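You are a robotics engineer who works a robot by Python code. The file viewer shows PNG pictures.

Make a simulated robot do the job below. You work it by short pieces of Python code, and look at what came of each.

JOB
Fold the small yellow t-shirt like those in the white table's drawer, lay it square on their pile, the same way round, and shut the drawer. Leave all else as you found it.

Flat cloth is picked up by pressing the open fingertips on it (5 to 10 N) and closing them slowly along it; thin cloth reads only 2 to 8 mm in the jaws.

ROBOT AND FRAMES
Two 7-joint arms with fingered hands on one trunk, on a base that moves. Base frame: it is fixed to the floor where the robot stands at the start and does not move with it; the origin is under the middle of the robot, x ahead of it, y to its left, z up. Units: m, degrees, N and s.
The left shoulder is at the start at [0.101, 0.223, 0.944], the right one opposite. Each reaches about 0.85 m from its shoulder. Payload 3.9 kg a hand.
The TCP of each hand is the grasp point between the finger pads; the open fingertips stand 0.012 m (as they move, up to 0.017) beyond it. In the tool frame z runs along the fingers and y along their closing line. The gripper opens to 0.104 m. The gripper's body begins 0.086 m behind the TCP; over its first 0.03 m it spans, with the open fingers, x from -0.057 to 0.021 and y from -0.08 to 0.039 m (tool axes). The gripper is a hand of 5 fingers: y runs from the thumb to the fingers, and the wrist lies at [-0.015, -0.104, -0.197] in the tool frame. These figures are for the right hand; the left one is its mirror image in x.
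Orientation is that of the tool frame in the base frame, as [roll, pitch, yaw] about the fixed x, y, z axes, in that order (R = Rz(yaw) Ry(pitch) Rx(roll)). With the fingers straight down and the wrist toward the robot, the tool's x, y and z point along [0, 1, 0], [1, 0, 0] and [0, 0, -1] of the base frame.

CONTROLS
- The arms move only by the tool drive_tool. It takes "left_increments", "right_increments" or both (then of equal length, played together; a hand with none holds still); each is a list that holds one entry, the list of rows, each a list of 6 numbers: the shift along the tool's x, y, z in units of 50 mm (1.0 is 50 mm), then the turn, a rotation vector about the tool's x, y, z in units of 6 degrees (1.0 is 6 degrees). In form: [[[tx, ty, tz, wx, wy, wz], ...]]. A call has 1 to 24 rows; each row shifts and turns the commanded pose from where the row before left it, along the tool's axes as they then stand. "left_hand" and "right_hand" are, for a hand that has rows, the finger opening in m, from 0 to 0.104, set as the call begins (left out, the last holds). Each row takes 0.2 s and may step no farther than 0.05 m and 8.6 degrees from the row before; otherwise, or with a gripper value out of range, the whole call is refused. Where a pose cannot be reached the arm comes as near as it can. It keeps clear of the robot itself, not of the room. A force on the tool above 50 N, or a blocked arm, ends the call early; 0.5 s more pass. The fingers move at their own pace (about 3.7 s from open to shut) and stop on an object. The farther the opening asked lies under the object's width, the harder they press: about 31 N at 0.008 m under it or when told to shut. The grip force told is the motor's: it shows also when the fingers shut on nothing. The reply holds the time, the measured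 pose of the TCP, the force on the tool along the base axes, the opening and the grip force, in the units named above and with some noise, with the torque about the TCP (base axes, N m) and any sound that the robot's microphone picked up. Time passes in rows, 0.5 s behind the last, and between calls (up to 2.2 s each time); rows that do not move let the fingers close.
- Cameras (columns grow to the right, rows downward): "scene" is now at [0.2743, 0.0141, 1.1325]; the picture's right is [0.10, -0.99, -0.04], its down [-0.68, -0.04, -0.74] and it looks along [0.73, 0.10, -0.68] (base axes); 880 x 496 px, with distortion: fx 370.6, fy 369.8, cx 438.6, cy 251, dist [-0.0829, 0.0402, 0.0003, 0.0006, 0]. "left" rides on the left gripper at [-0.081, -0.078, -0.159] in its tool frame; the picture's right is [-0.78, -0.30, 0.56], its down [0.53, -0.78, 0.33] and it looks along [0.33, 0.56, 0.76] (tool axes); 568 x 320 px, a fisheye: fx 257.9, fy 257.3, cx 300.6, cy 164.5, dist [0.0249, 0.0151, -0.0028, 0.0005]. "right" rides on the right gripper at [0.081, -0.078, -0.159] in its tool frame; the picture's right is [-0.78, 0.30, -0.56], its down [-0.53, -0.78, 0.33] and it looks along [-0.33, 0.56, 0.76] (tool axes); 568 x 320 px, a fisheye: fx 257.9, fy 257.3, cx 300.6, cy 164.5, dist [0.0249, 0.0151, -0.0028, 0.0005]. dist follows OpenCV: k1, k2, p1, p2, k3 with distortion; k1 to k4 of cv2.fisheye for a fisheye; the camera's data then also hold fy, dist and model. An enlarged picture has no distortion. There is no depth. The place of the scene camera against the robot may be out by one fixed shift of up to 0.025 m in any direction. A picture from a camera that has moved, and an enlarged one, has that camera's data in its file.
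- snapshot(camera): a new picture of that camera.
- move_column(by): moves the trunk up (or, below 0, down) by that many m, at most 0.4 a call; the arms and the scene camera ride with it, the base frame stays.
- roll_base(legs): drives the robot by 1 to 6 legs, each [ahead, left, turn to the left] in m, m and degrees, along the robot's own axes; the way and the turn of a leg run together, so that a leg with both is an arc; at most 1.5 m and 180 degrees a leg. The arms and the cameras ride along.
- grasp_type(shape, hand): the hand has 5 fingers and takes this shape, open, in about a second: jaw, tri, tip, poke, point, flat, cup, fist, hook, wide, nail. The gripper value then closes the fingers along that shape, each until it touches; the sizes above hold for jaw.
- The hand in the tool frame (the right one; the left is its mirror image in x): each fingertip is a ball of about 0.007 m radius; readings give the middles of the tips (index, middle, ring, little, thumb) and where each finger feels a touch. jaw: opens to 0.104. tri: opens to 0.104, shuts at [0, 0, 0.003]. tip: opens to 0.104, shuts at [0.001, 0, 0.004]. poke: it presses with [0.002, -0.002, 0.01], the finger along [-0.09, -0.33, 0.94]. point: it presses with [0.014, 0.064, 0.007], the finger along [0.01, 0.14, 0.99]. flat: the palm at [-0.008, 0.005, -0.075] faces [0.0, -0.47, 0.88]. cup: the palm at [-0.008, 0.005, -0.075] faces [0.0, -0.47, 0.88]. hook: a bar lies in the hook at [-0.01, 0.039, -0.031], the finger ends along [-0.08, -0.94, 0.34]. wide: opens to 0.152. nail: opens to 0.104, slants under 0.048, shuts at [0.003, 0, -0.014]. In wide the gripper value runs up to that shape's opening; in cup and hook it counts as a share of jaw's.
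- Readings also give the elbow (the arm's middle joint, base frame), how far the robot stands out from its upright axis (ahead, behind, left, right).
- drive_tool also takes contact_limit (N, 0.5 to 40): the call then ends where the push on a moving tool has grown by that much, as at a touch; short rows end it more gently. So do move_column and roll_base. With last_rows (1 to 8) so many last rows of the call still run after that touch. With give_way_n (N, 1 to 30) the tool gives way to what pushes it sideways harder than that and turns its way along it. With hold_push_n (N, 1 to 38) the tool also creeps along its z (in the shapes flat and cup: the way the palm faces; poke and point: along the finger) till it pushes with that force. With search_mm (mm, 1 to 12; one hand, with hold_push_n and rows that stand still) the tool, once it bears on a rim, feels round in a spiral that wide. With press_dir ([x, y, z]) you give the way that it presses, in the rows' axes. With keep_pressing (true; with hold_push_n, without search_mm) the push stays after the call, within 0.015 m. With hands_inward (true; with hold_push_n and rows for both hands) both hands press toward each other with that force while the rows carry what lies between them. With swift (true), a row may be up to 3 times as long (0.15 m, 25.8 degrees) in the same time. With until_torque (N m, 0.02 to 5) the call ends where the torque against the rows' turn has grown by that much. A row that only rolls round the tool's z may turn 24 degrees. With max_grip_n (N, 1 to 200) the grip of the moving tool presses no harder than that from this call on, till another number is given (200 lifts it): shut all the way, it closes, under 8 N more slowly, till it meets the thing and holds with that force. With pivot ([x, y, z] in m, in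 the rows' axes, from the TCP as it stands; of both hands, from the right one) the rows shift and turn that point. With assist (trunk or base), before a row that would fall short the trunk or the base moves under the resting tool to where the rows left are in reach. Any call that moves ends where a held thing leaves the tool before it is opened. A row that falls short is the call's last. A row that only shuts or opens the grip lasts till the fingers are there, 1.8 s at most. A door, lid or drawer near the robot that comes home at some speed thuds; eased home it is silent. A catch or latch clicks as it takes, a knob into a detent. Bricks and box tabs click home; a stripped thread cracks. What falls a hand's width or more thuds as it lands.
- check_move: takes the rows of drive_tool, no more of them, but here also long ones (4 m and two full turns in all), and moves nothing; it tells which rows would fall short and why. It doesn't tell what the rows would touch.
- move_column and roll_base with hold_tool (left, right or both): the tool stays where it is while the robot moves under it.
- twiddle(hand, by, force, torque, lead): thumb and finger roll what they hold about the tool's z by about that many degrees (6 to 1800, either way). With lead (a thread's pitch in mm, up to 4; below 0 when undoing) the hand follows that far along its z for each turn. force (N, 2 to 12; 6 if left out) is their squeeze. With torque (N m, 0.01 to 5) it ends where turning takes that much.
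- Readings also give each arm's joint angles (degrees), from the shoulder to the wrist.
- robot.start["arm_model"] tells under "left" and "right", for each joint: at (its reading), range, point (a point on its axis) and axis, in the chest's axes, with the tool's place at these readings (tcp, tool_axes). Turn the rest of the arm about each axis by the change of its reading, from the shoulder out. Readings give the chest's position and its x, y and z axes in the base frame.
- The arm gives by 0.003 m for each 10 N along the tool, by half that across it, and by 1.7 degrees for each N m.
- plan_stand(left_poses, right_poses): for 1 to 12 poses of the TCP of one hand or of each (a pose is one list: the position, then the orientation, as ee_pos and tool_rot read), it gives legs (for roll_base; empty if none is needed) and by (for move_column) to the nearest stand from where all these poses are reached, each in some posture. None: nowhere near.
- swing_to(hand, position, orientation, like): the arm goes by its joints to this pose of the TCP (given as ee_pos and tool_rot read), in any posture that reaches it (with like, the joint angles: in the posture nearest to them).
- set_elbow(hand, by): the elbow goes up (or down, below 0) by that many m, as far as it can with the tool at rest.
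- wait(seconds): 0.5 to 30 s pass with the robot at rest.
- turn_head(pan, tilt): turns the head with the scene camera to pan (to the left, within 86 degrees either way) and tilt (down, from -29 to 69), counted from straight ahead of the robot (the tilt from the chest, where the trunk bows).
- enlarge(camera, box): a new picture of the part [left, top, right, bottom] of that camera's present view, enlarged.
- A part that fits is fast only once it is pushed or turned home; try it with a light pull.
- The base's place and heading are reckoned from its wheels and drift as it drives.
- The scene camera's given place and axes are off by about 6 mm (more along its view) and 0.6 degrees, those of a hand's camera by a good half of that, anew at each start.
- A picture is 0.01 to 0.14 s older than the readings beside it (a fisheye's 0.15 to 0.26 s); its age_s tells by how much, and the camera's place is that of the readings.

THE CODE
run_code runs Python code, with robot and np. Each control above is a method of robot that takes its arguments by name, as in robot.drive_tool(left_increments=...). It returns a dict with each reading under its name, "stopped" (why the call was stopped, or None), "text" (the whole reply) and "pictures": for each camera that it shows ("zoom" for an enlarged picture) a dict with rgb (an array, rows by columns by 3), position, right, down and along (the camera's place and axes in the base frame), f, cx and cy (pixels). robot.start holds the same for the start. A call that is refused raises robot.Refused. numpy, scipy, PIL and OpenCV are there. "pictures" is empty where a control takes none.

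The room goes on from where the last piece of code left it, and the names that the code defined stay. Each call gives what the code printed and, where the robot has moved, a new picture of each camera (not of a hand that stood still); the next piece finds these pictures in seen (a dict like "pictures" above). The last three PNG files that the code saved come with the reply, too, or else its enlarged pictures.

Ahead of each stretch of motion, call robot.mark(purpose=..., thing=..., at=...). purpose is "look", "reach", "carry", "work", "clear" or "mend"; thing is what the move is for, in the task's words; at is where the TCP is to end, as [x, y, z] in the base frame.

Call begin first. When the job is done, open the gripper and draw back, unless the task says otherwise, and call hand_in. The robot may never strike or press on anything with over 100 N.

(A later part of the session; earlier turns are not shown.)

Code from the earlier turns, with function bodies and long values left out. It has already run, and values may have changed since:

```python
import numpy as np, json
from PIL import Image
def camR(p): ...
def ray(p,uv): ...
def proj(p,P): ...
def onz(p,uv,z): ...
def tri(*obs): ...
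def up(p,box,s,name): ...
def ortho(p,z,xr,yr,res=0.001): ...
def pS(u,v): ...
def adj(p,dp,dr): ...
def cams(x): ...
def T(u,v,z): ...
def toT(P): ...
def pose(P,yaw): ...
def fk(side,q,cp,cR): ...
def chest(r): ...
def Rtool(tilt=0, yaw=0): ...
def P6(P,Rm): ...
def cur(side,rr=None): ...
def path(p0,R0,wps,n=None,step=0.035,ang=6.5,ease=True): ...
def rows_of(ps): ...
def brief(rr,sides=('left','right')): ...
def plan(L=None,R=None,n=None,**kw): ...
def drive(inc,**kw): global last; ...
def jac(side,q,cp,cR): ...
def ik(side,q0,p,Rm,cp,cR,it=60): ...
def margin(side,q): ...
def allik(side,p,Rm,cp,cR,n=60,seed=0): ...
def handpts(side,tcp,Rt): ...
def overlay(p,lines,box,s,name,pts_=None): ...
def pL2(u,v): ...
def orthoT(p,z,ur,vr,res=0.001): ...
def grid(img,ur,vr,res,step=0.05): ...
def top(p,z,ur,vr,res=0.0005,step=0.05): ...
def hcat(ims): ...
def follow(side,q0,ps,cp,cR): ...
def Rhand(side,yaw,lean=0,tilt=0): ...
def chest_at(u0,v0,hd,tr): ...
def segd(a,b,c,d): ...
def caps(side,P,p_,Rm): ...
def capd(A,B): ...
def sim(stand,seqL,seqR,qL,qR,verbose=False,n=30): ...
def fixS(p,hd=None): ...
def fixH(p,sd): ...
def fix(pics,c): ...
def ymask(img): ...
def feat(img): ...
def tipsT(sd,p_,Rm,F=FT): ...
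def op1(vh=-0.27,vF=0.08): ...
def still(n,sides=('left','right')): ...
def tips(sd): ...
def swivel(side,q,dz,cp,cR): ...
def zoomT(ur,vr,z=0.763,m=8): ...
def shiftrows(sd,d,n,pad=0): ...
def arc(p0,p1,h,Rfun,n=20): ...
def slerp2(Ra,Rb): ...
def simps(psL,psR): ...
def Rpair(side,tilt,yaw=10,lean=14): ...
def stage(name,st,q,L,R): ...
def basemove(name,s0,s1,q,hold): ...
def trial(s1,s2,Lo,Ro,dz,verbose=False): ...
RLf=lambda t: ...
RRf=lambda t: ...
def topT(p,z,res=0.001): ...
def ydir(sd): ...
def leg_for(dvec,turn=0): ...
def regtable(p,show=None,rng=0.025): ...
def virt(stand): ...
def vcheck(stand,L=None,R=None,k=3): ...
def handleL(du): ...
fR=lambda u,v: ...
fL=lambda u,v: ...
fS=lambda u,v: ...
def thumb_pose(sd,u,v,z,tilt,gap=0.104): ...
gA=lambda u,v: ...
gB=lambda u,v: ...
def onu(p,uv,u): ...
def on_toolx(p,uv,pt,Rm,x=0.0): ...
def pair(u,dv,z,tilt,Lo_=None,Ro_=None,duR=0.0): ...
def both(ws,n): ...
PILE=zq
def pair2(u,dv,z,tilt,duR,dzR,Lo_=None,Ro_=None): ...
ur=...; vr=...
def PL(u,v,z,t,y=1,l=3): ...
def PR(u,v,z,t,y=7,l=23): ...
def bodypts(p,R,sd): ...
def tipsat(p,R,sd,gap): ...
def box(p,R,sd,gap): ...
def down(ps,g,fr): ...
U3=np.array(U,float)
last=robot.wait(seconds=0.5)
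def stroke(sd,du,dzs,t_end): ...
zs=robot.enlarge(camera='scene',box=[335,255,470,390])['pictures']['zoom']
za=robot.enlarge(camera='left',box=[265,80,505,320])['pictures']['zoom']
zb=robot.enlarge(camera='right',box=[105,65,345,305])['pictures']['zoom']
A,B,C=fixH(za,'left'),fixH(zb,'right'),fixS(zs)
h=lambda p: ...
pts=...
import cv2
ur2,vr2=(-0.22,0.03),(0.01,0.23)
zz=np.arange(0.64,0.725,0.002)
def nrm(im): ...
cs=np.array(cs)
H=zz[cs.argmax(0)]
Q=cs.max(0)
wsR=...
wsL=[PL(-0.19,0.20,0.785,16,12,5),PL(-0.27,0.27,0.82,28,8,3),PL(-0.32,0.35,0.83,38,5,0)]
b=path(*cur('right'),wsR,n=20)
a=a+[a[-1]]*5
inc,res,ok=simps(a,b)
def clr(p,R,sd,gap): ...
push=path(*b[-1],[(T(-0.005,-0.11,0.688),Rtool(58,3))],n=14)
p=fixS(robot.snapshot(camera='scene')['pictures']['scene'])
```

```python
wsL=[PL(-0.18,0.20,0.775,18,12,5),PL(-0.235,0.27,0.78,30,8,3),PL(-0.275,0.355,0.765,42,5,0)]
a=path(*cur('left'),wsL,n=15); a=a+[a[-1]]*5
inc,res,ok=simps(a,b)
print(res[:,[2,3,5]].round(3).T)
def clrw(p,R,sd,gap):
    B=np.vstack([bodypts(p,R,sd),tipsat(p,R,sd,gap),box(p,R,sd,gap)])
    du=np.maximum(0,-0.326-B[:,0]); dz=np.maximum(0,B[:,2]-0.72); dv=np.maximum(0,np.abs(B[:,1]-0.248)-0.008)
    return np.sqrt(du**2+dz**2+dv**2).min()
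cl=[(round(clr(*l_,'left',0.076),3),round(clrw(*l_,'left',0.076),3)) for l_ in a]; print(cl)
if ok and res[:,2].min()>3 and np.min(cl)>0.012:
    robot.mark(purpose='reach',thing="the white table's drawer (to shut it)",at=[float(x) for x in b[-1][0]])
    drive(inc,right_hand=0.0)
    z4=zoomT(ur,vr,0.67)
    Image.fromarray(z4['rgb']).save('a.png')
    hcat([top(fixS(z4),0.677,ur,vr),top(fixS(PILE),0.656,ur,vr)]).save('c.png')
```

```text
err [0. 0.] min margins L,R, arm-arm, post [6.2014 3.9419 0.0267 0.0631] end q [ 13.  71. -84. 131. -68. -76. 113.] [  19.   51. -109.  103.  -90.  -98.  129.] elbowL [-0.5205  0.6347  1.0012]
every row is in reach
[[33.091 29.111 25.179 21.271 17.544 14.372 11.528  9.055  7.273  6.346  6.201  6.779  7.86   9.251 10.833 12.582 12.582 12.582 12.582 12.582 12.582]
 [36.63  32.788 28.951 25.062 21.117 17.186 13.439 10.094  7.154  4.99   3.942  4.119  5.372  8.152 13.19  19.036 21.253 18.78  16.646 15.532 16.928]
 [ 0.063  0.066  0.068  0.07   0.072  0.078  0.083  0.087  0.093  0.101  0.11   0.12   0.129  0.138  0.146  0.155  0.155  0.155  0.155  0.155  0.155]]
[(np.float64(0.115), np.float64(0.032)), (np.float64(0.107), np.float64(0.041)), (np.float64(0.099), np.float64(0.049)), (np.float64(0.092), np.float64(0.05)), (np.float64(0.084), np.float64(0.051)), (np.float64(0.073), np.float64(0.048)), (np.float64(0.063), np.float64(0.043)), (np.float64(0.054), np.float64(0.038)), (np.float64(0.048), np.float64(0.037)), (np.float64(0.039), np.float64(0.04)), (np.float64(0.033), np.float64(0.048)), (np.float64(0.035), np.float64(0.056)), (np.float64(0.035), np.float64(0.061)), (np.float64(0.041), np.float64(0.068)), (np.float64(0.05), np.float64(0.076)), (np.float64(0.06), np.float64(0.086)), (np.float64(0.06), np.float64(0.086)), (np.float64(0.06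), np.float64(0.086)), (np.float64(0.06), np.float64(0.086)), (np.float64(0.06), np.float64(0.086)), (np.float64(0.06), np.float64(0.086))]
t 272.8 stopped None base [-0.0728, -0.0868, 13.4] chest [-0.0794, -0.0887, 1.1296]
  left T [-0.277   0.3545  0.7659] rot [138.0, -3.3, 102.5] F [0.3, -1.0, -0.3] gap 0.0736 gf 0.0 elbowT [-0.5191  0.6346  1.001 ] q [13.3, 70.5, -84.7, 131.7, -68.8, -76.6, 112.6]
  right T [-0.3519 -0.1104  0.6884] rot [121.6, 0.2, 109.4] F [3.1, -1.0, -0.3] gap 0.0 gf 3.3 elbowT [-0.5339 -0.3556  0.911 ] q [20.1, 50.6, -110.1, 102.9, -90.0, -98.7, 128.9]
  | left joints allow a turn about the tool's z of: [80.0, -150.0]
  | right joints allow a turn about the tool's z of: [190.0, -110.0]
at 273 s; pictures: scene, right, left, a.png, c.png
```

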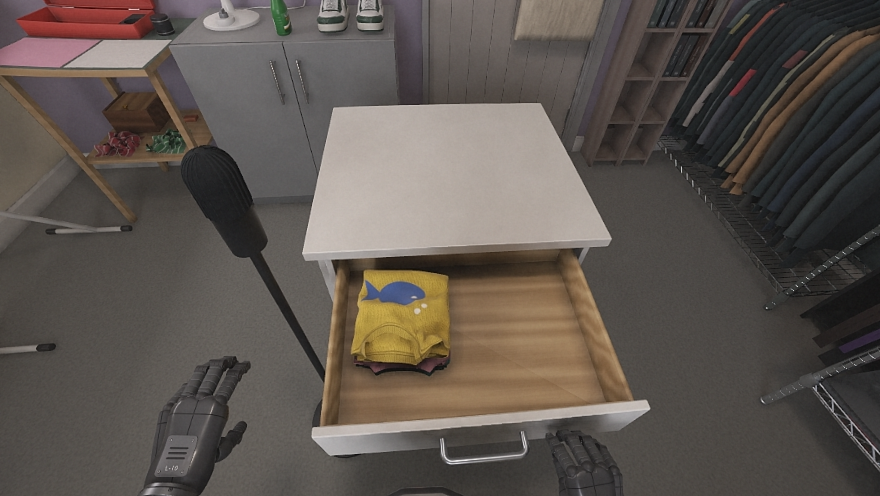

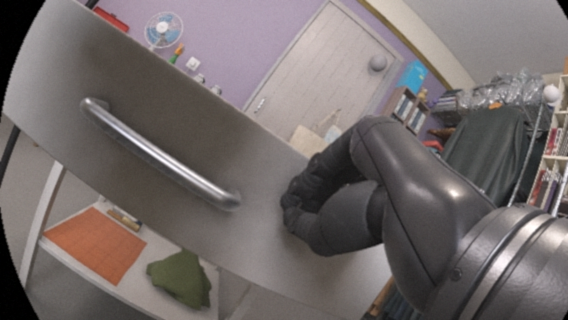

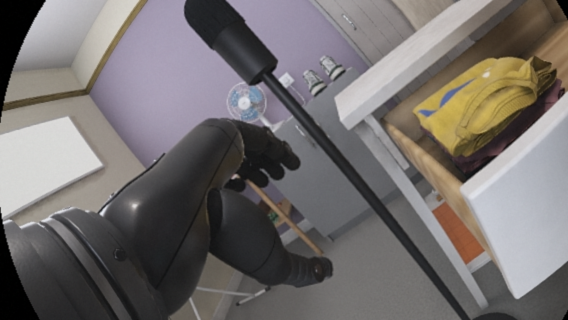

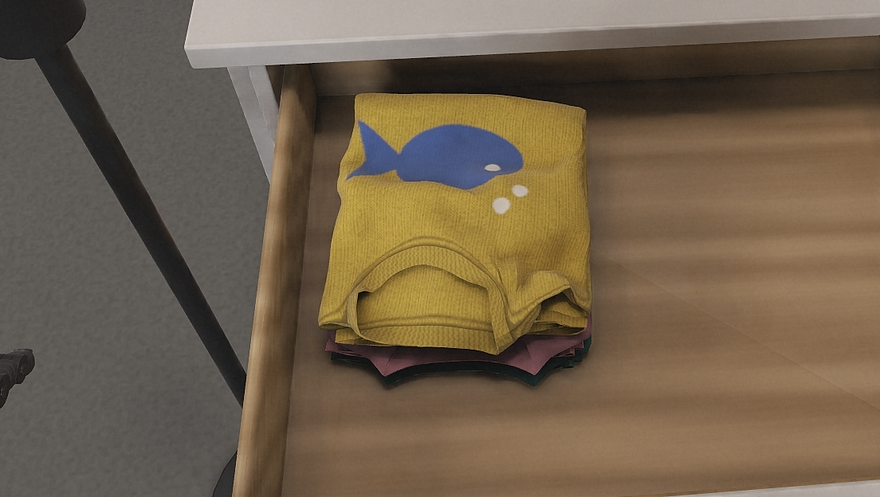

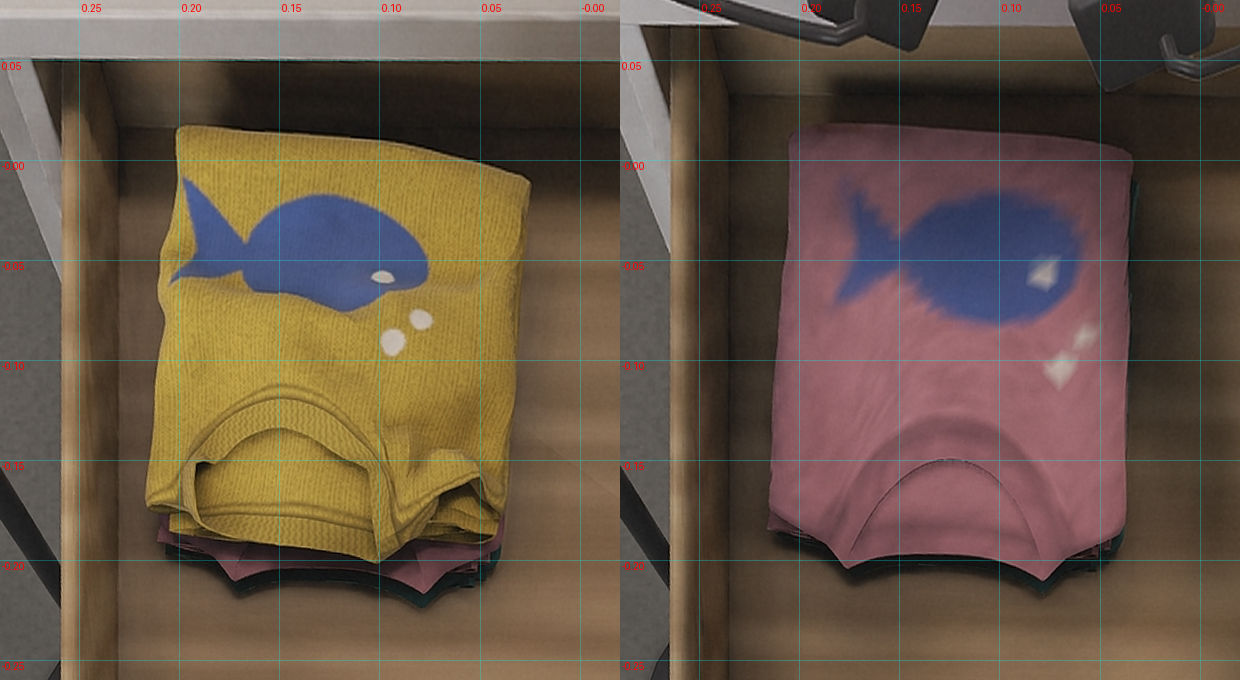

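```python
p0,R0=cur('right')
steps=np.array([6,6,6,8,13,19,24,27,28,28,28,27,24,21,17,13,9,6])/1000.
print(steps.sum())
ps=[(p0+U3*s_,R0) for s_ in np.r_[0,np.cumsum(steps)]]
robot.mark(purpose='work',thing="the white table's drawer (push it shut)",at=[float(x) for x in T(-0.01,-0.11,0.688)])
drive({'right_increments':[rows_of(ps)]})
if last['stopped'] is None:
    drive({'right_increments':[shiftrows('right',U3*0.048,12)]},contact_limit=9)
zz_=robot.enlarge(camera='scene',box=[290,200,630,340])['pictures']['zoom']
Image.fromarray(zz_['rgb']).save('a.png')
zl=robot.enlarge(camera='left',box=[310,60,490,240])['pictures']['zoom']; Image.fromarray(zl['rgb']).save('b.png')
```

```text
0.31000000000000005
t 276.8 stopped None base [-0.0729, -0.0868, 13.4] chest [-0.081, -0.089, 1.1288]
  right T [-0.0493 -0.1109  0.6885] rot [121.6, 0.2, 109.2] F [-13.1, -7.9, 4.9] gap 0.0012 gf 3.0 elbowT [-0.4095 -0.3001  0.916 ] q [44.8, 37.0, -97.4, 75.2, -70.6, -66.2, 141.4]
  | right_touch: [[0.0033, -0.0002, 0.0073], [-0.0112, 0.0178, 0.0005], [-0.0247, 0.0081, 0.0041], -, -]
  | right joints allow a turn about the tool's z of: [190.0, -280.0]
t 279.8 stopped stopped in row 12 (right hand): the force on the tool changed by as much as was asked; the commanded pose now lies on the row's line, as far along as the tool got base [-0.0725, -0.0867, 13.4] chest [-0.0787, -0.0885, 1.129]
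  right T [-0.0102 -0.1102  0.6864] rot [121.8, 0.2, 109.2] F [-4.5, -4.5, -0.4] gap 0.0016 gf 3.1 elbowT [-0.3897 -0.2819  0.916 ] q [47.6, 32.9, -97.5, 67.1, -70.0, -62.5, 145.0]
  | right_touch: [[0.0024, 0.0009, 0.0086], [-0.011, 0.0177, 0.0003], -, -, -]
  | right joints allow a turn about the tool's z of: [200.0, -130.0]
  | heard: thud
  | stopped in row 12 (right hand): the force on the tool changed by as much as was asked; the commanded pose now lies on the row's line, as far along as the tool got
at 280 s; pictures: scene, right, a.png, b.png
```

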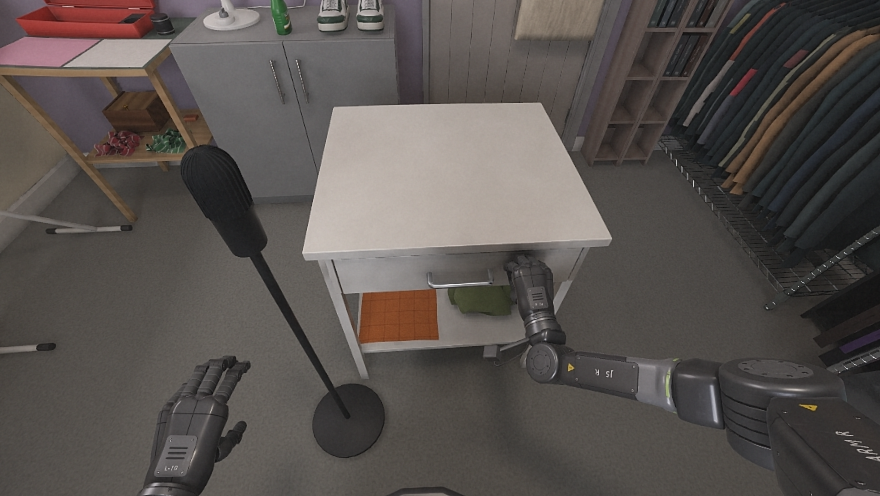

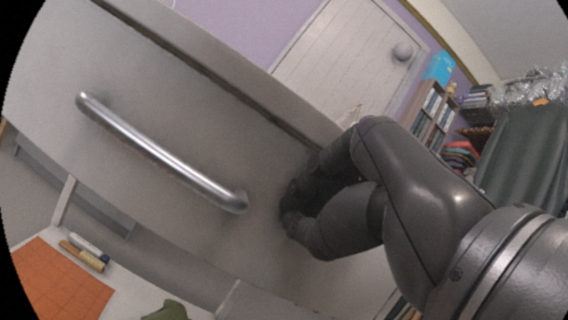

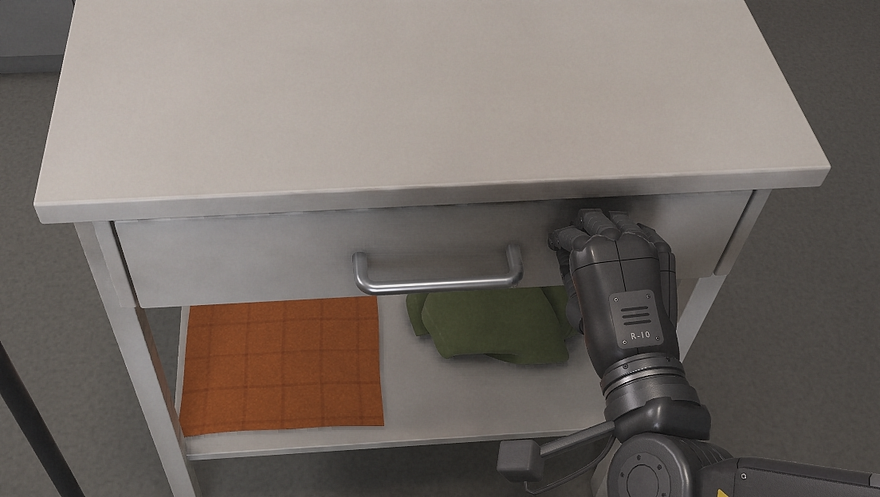

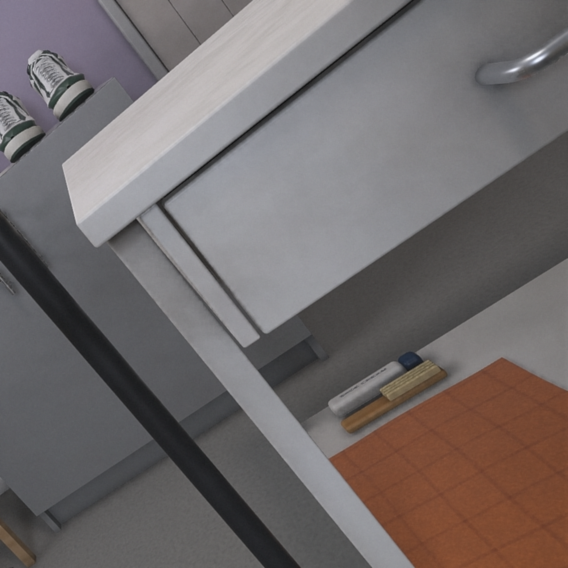

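```python
w=[(T(-0.07,-0.115,0.695),Rtool(57,3)),(T(-0.23,-0.17,0.75),Rtool(48,6))]
b=path(*cur('right'),w,n=10)
inc={'right_increments':[rows_of(b)]}
print(robot.check_move(**inc)['text'].split('\n')[0])
robot.mark(purpose='clear',thing="the white table's drawer",at=[float(x) for x in b[-1][0]])
drive(inc,right_hand=0.07)
zz_=robot.enlarge(camera='scene',box=[270,200,640,410])['pictures']['zoom']
Image.fromarray(zz_['rgb']).save('a.png')
Image.fromarray(robot.start['pictures']['scene']['rgb']).save('c.png')
zr=robot.enlarge(camera='right',box=[60,60,340,300])['pictures']['zoom']; Image.fromarray(zr['rgb']).save('b.png')
p=fixS(robot.snapshot(camera='scene')['pictures']['scene'])
print(toT(onz(p,(430,286),0.672)),toT(onz(p,(491,284),0.672)), toT(onz(p,(303,254),0.76)), toT(onz(p,(611,239),0.76)))
```

```text
every row is in reach
t 282.9 stopped None base [-0.0728, -0.0868, 13.4] chest [-0.0788, -0.0889, 1.1287]
  right T [-0.2262 -0.1709  0.7498] rot [131.7, -0.1, 112.6] F [2.3, -0.2, -0.7] gap 0.0708 gf 0.1 elbowT [-0.5155 -0.414   1.014 ] q [40.2, 69.2, -104.3, 117.1, -72.7, -68.7, 132.2]
  | right joints allow a turn about the tool's z of: [180.0, -100.0]
[-0.0311  0.0641  0.672 ] [-0.0351 -0.063   0.672 ] [-0.0021  0.3054  0.76  ] [-0.0036 -0.3056  0.76  ]
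at 283 s; pictures: scene, right, a.png, c.png, b.png
```

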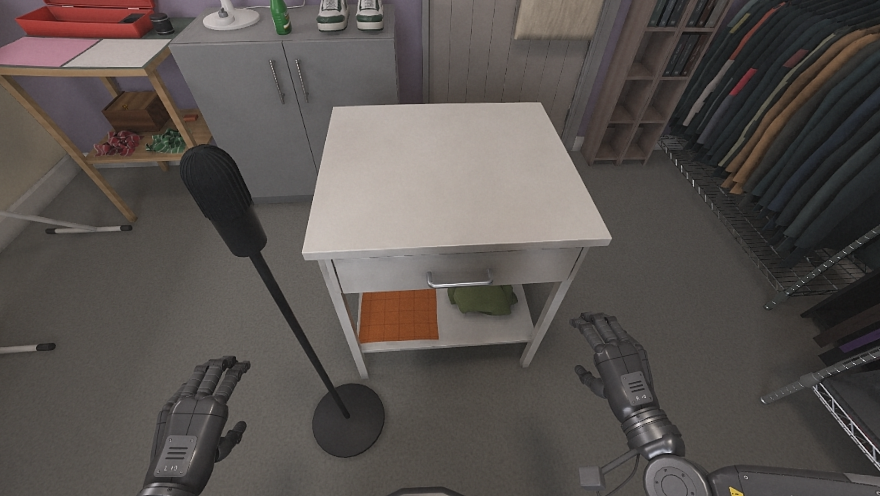

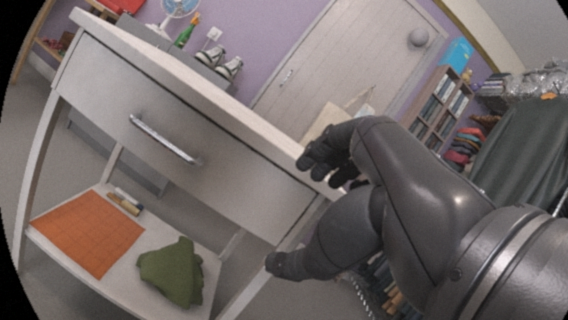

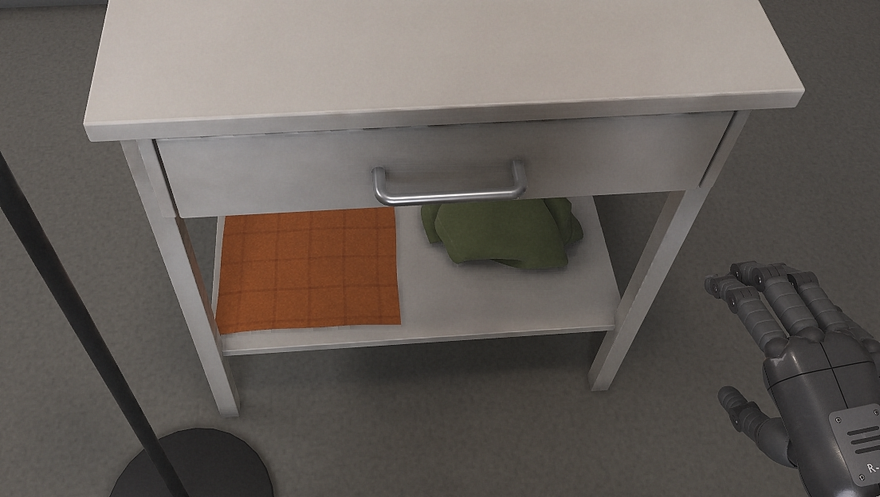

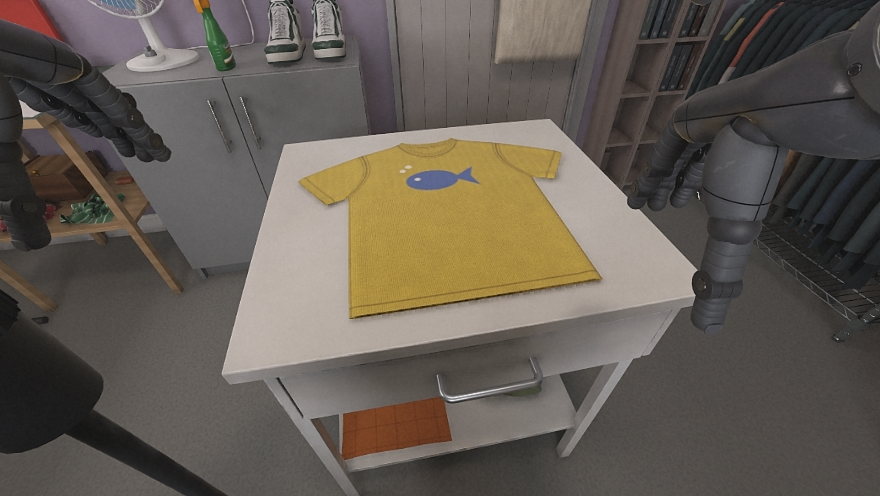

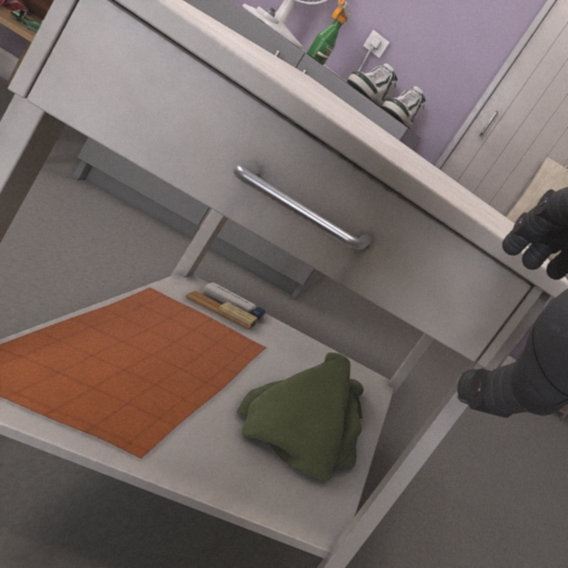

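Request:
hand_in()

```text
Handed in.
```

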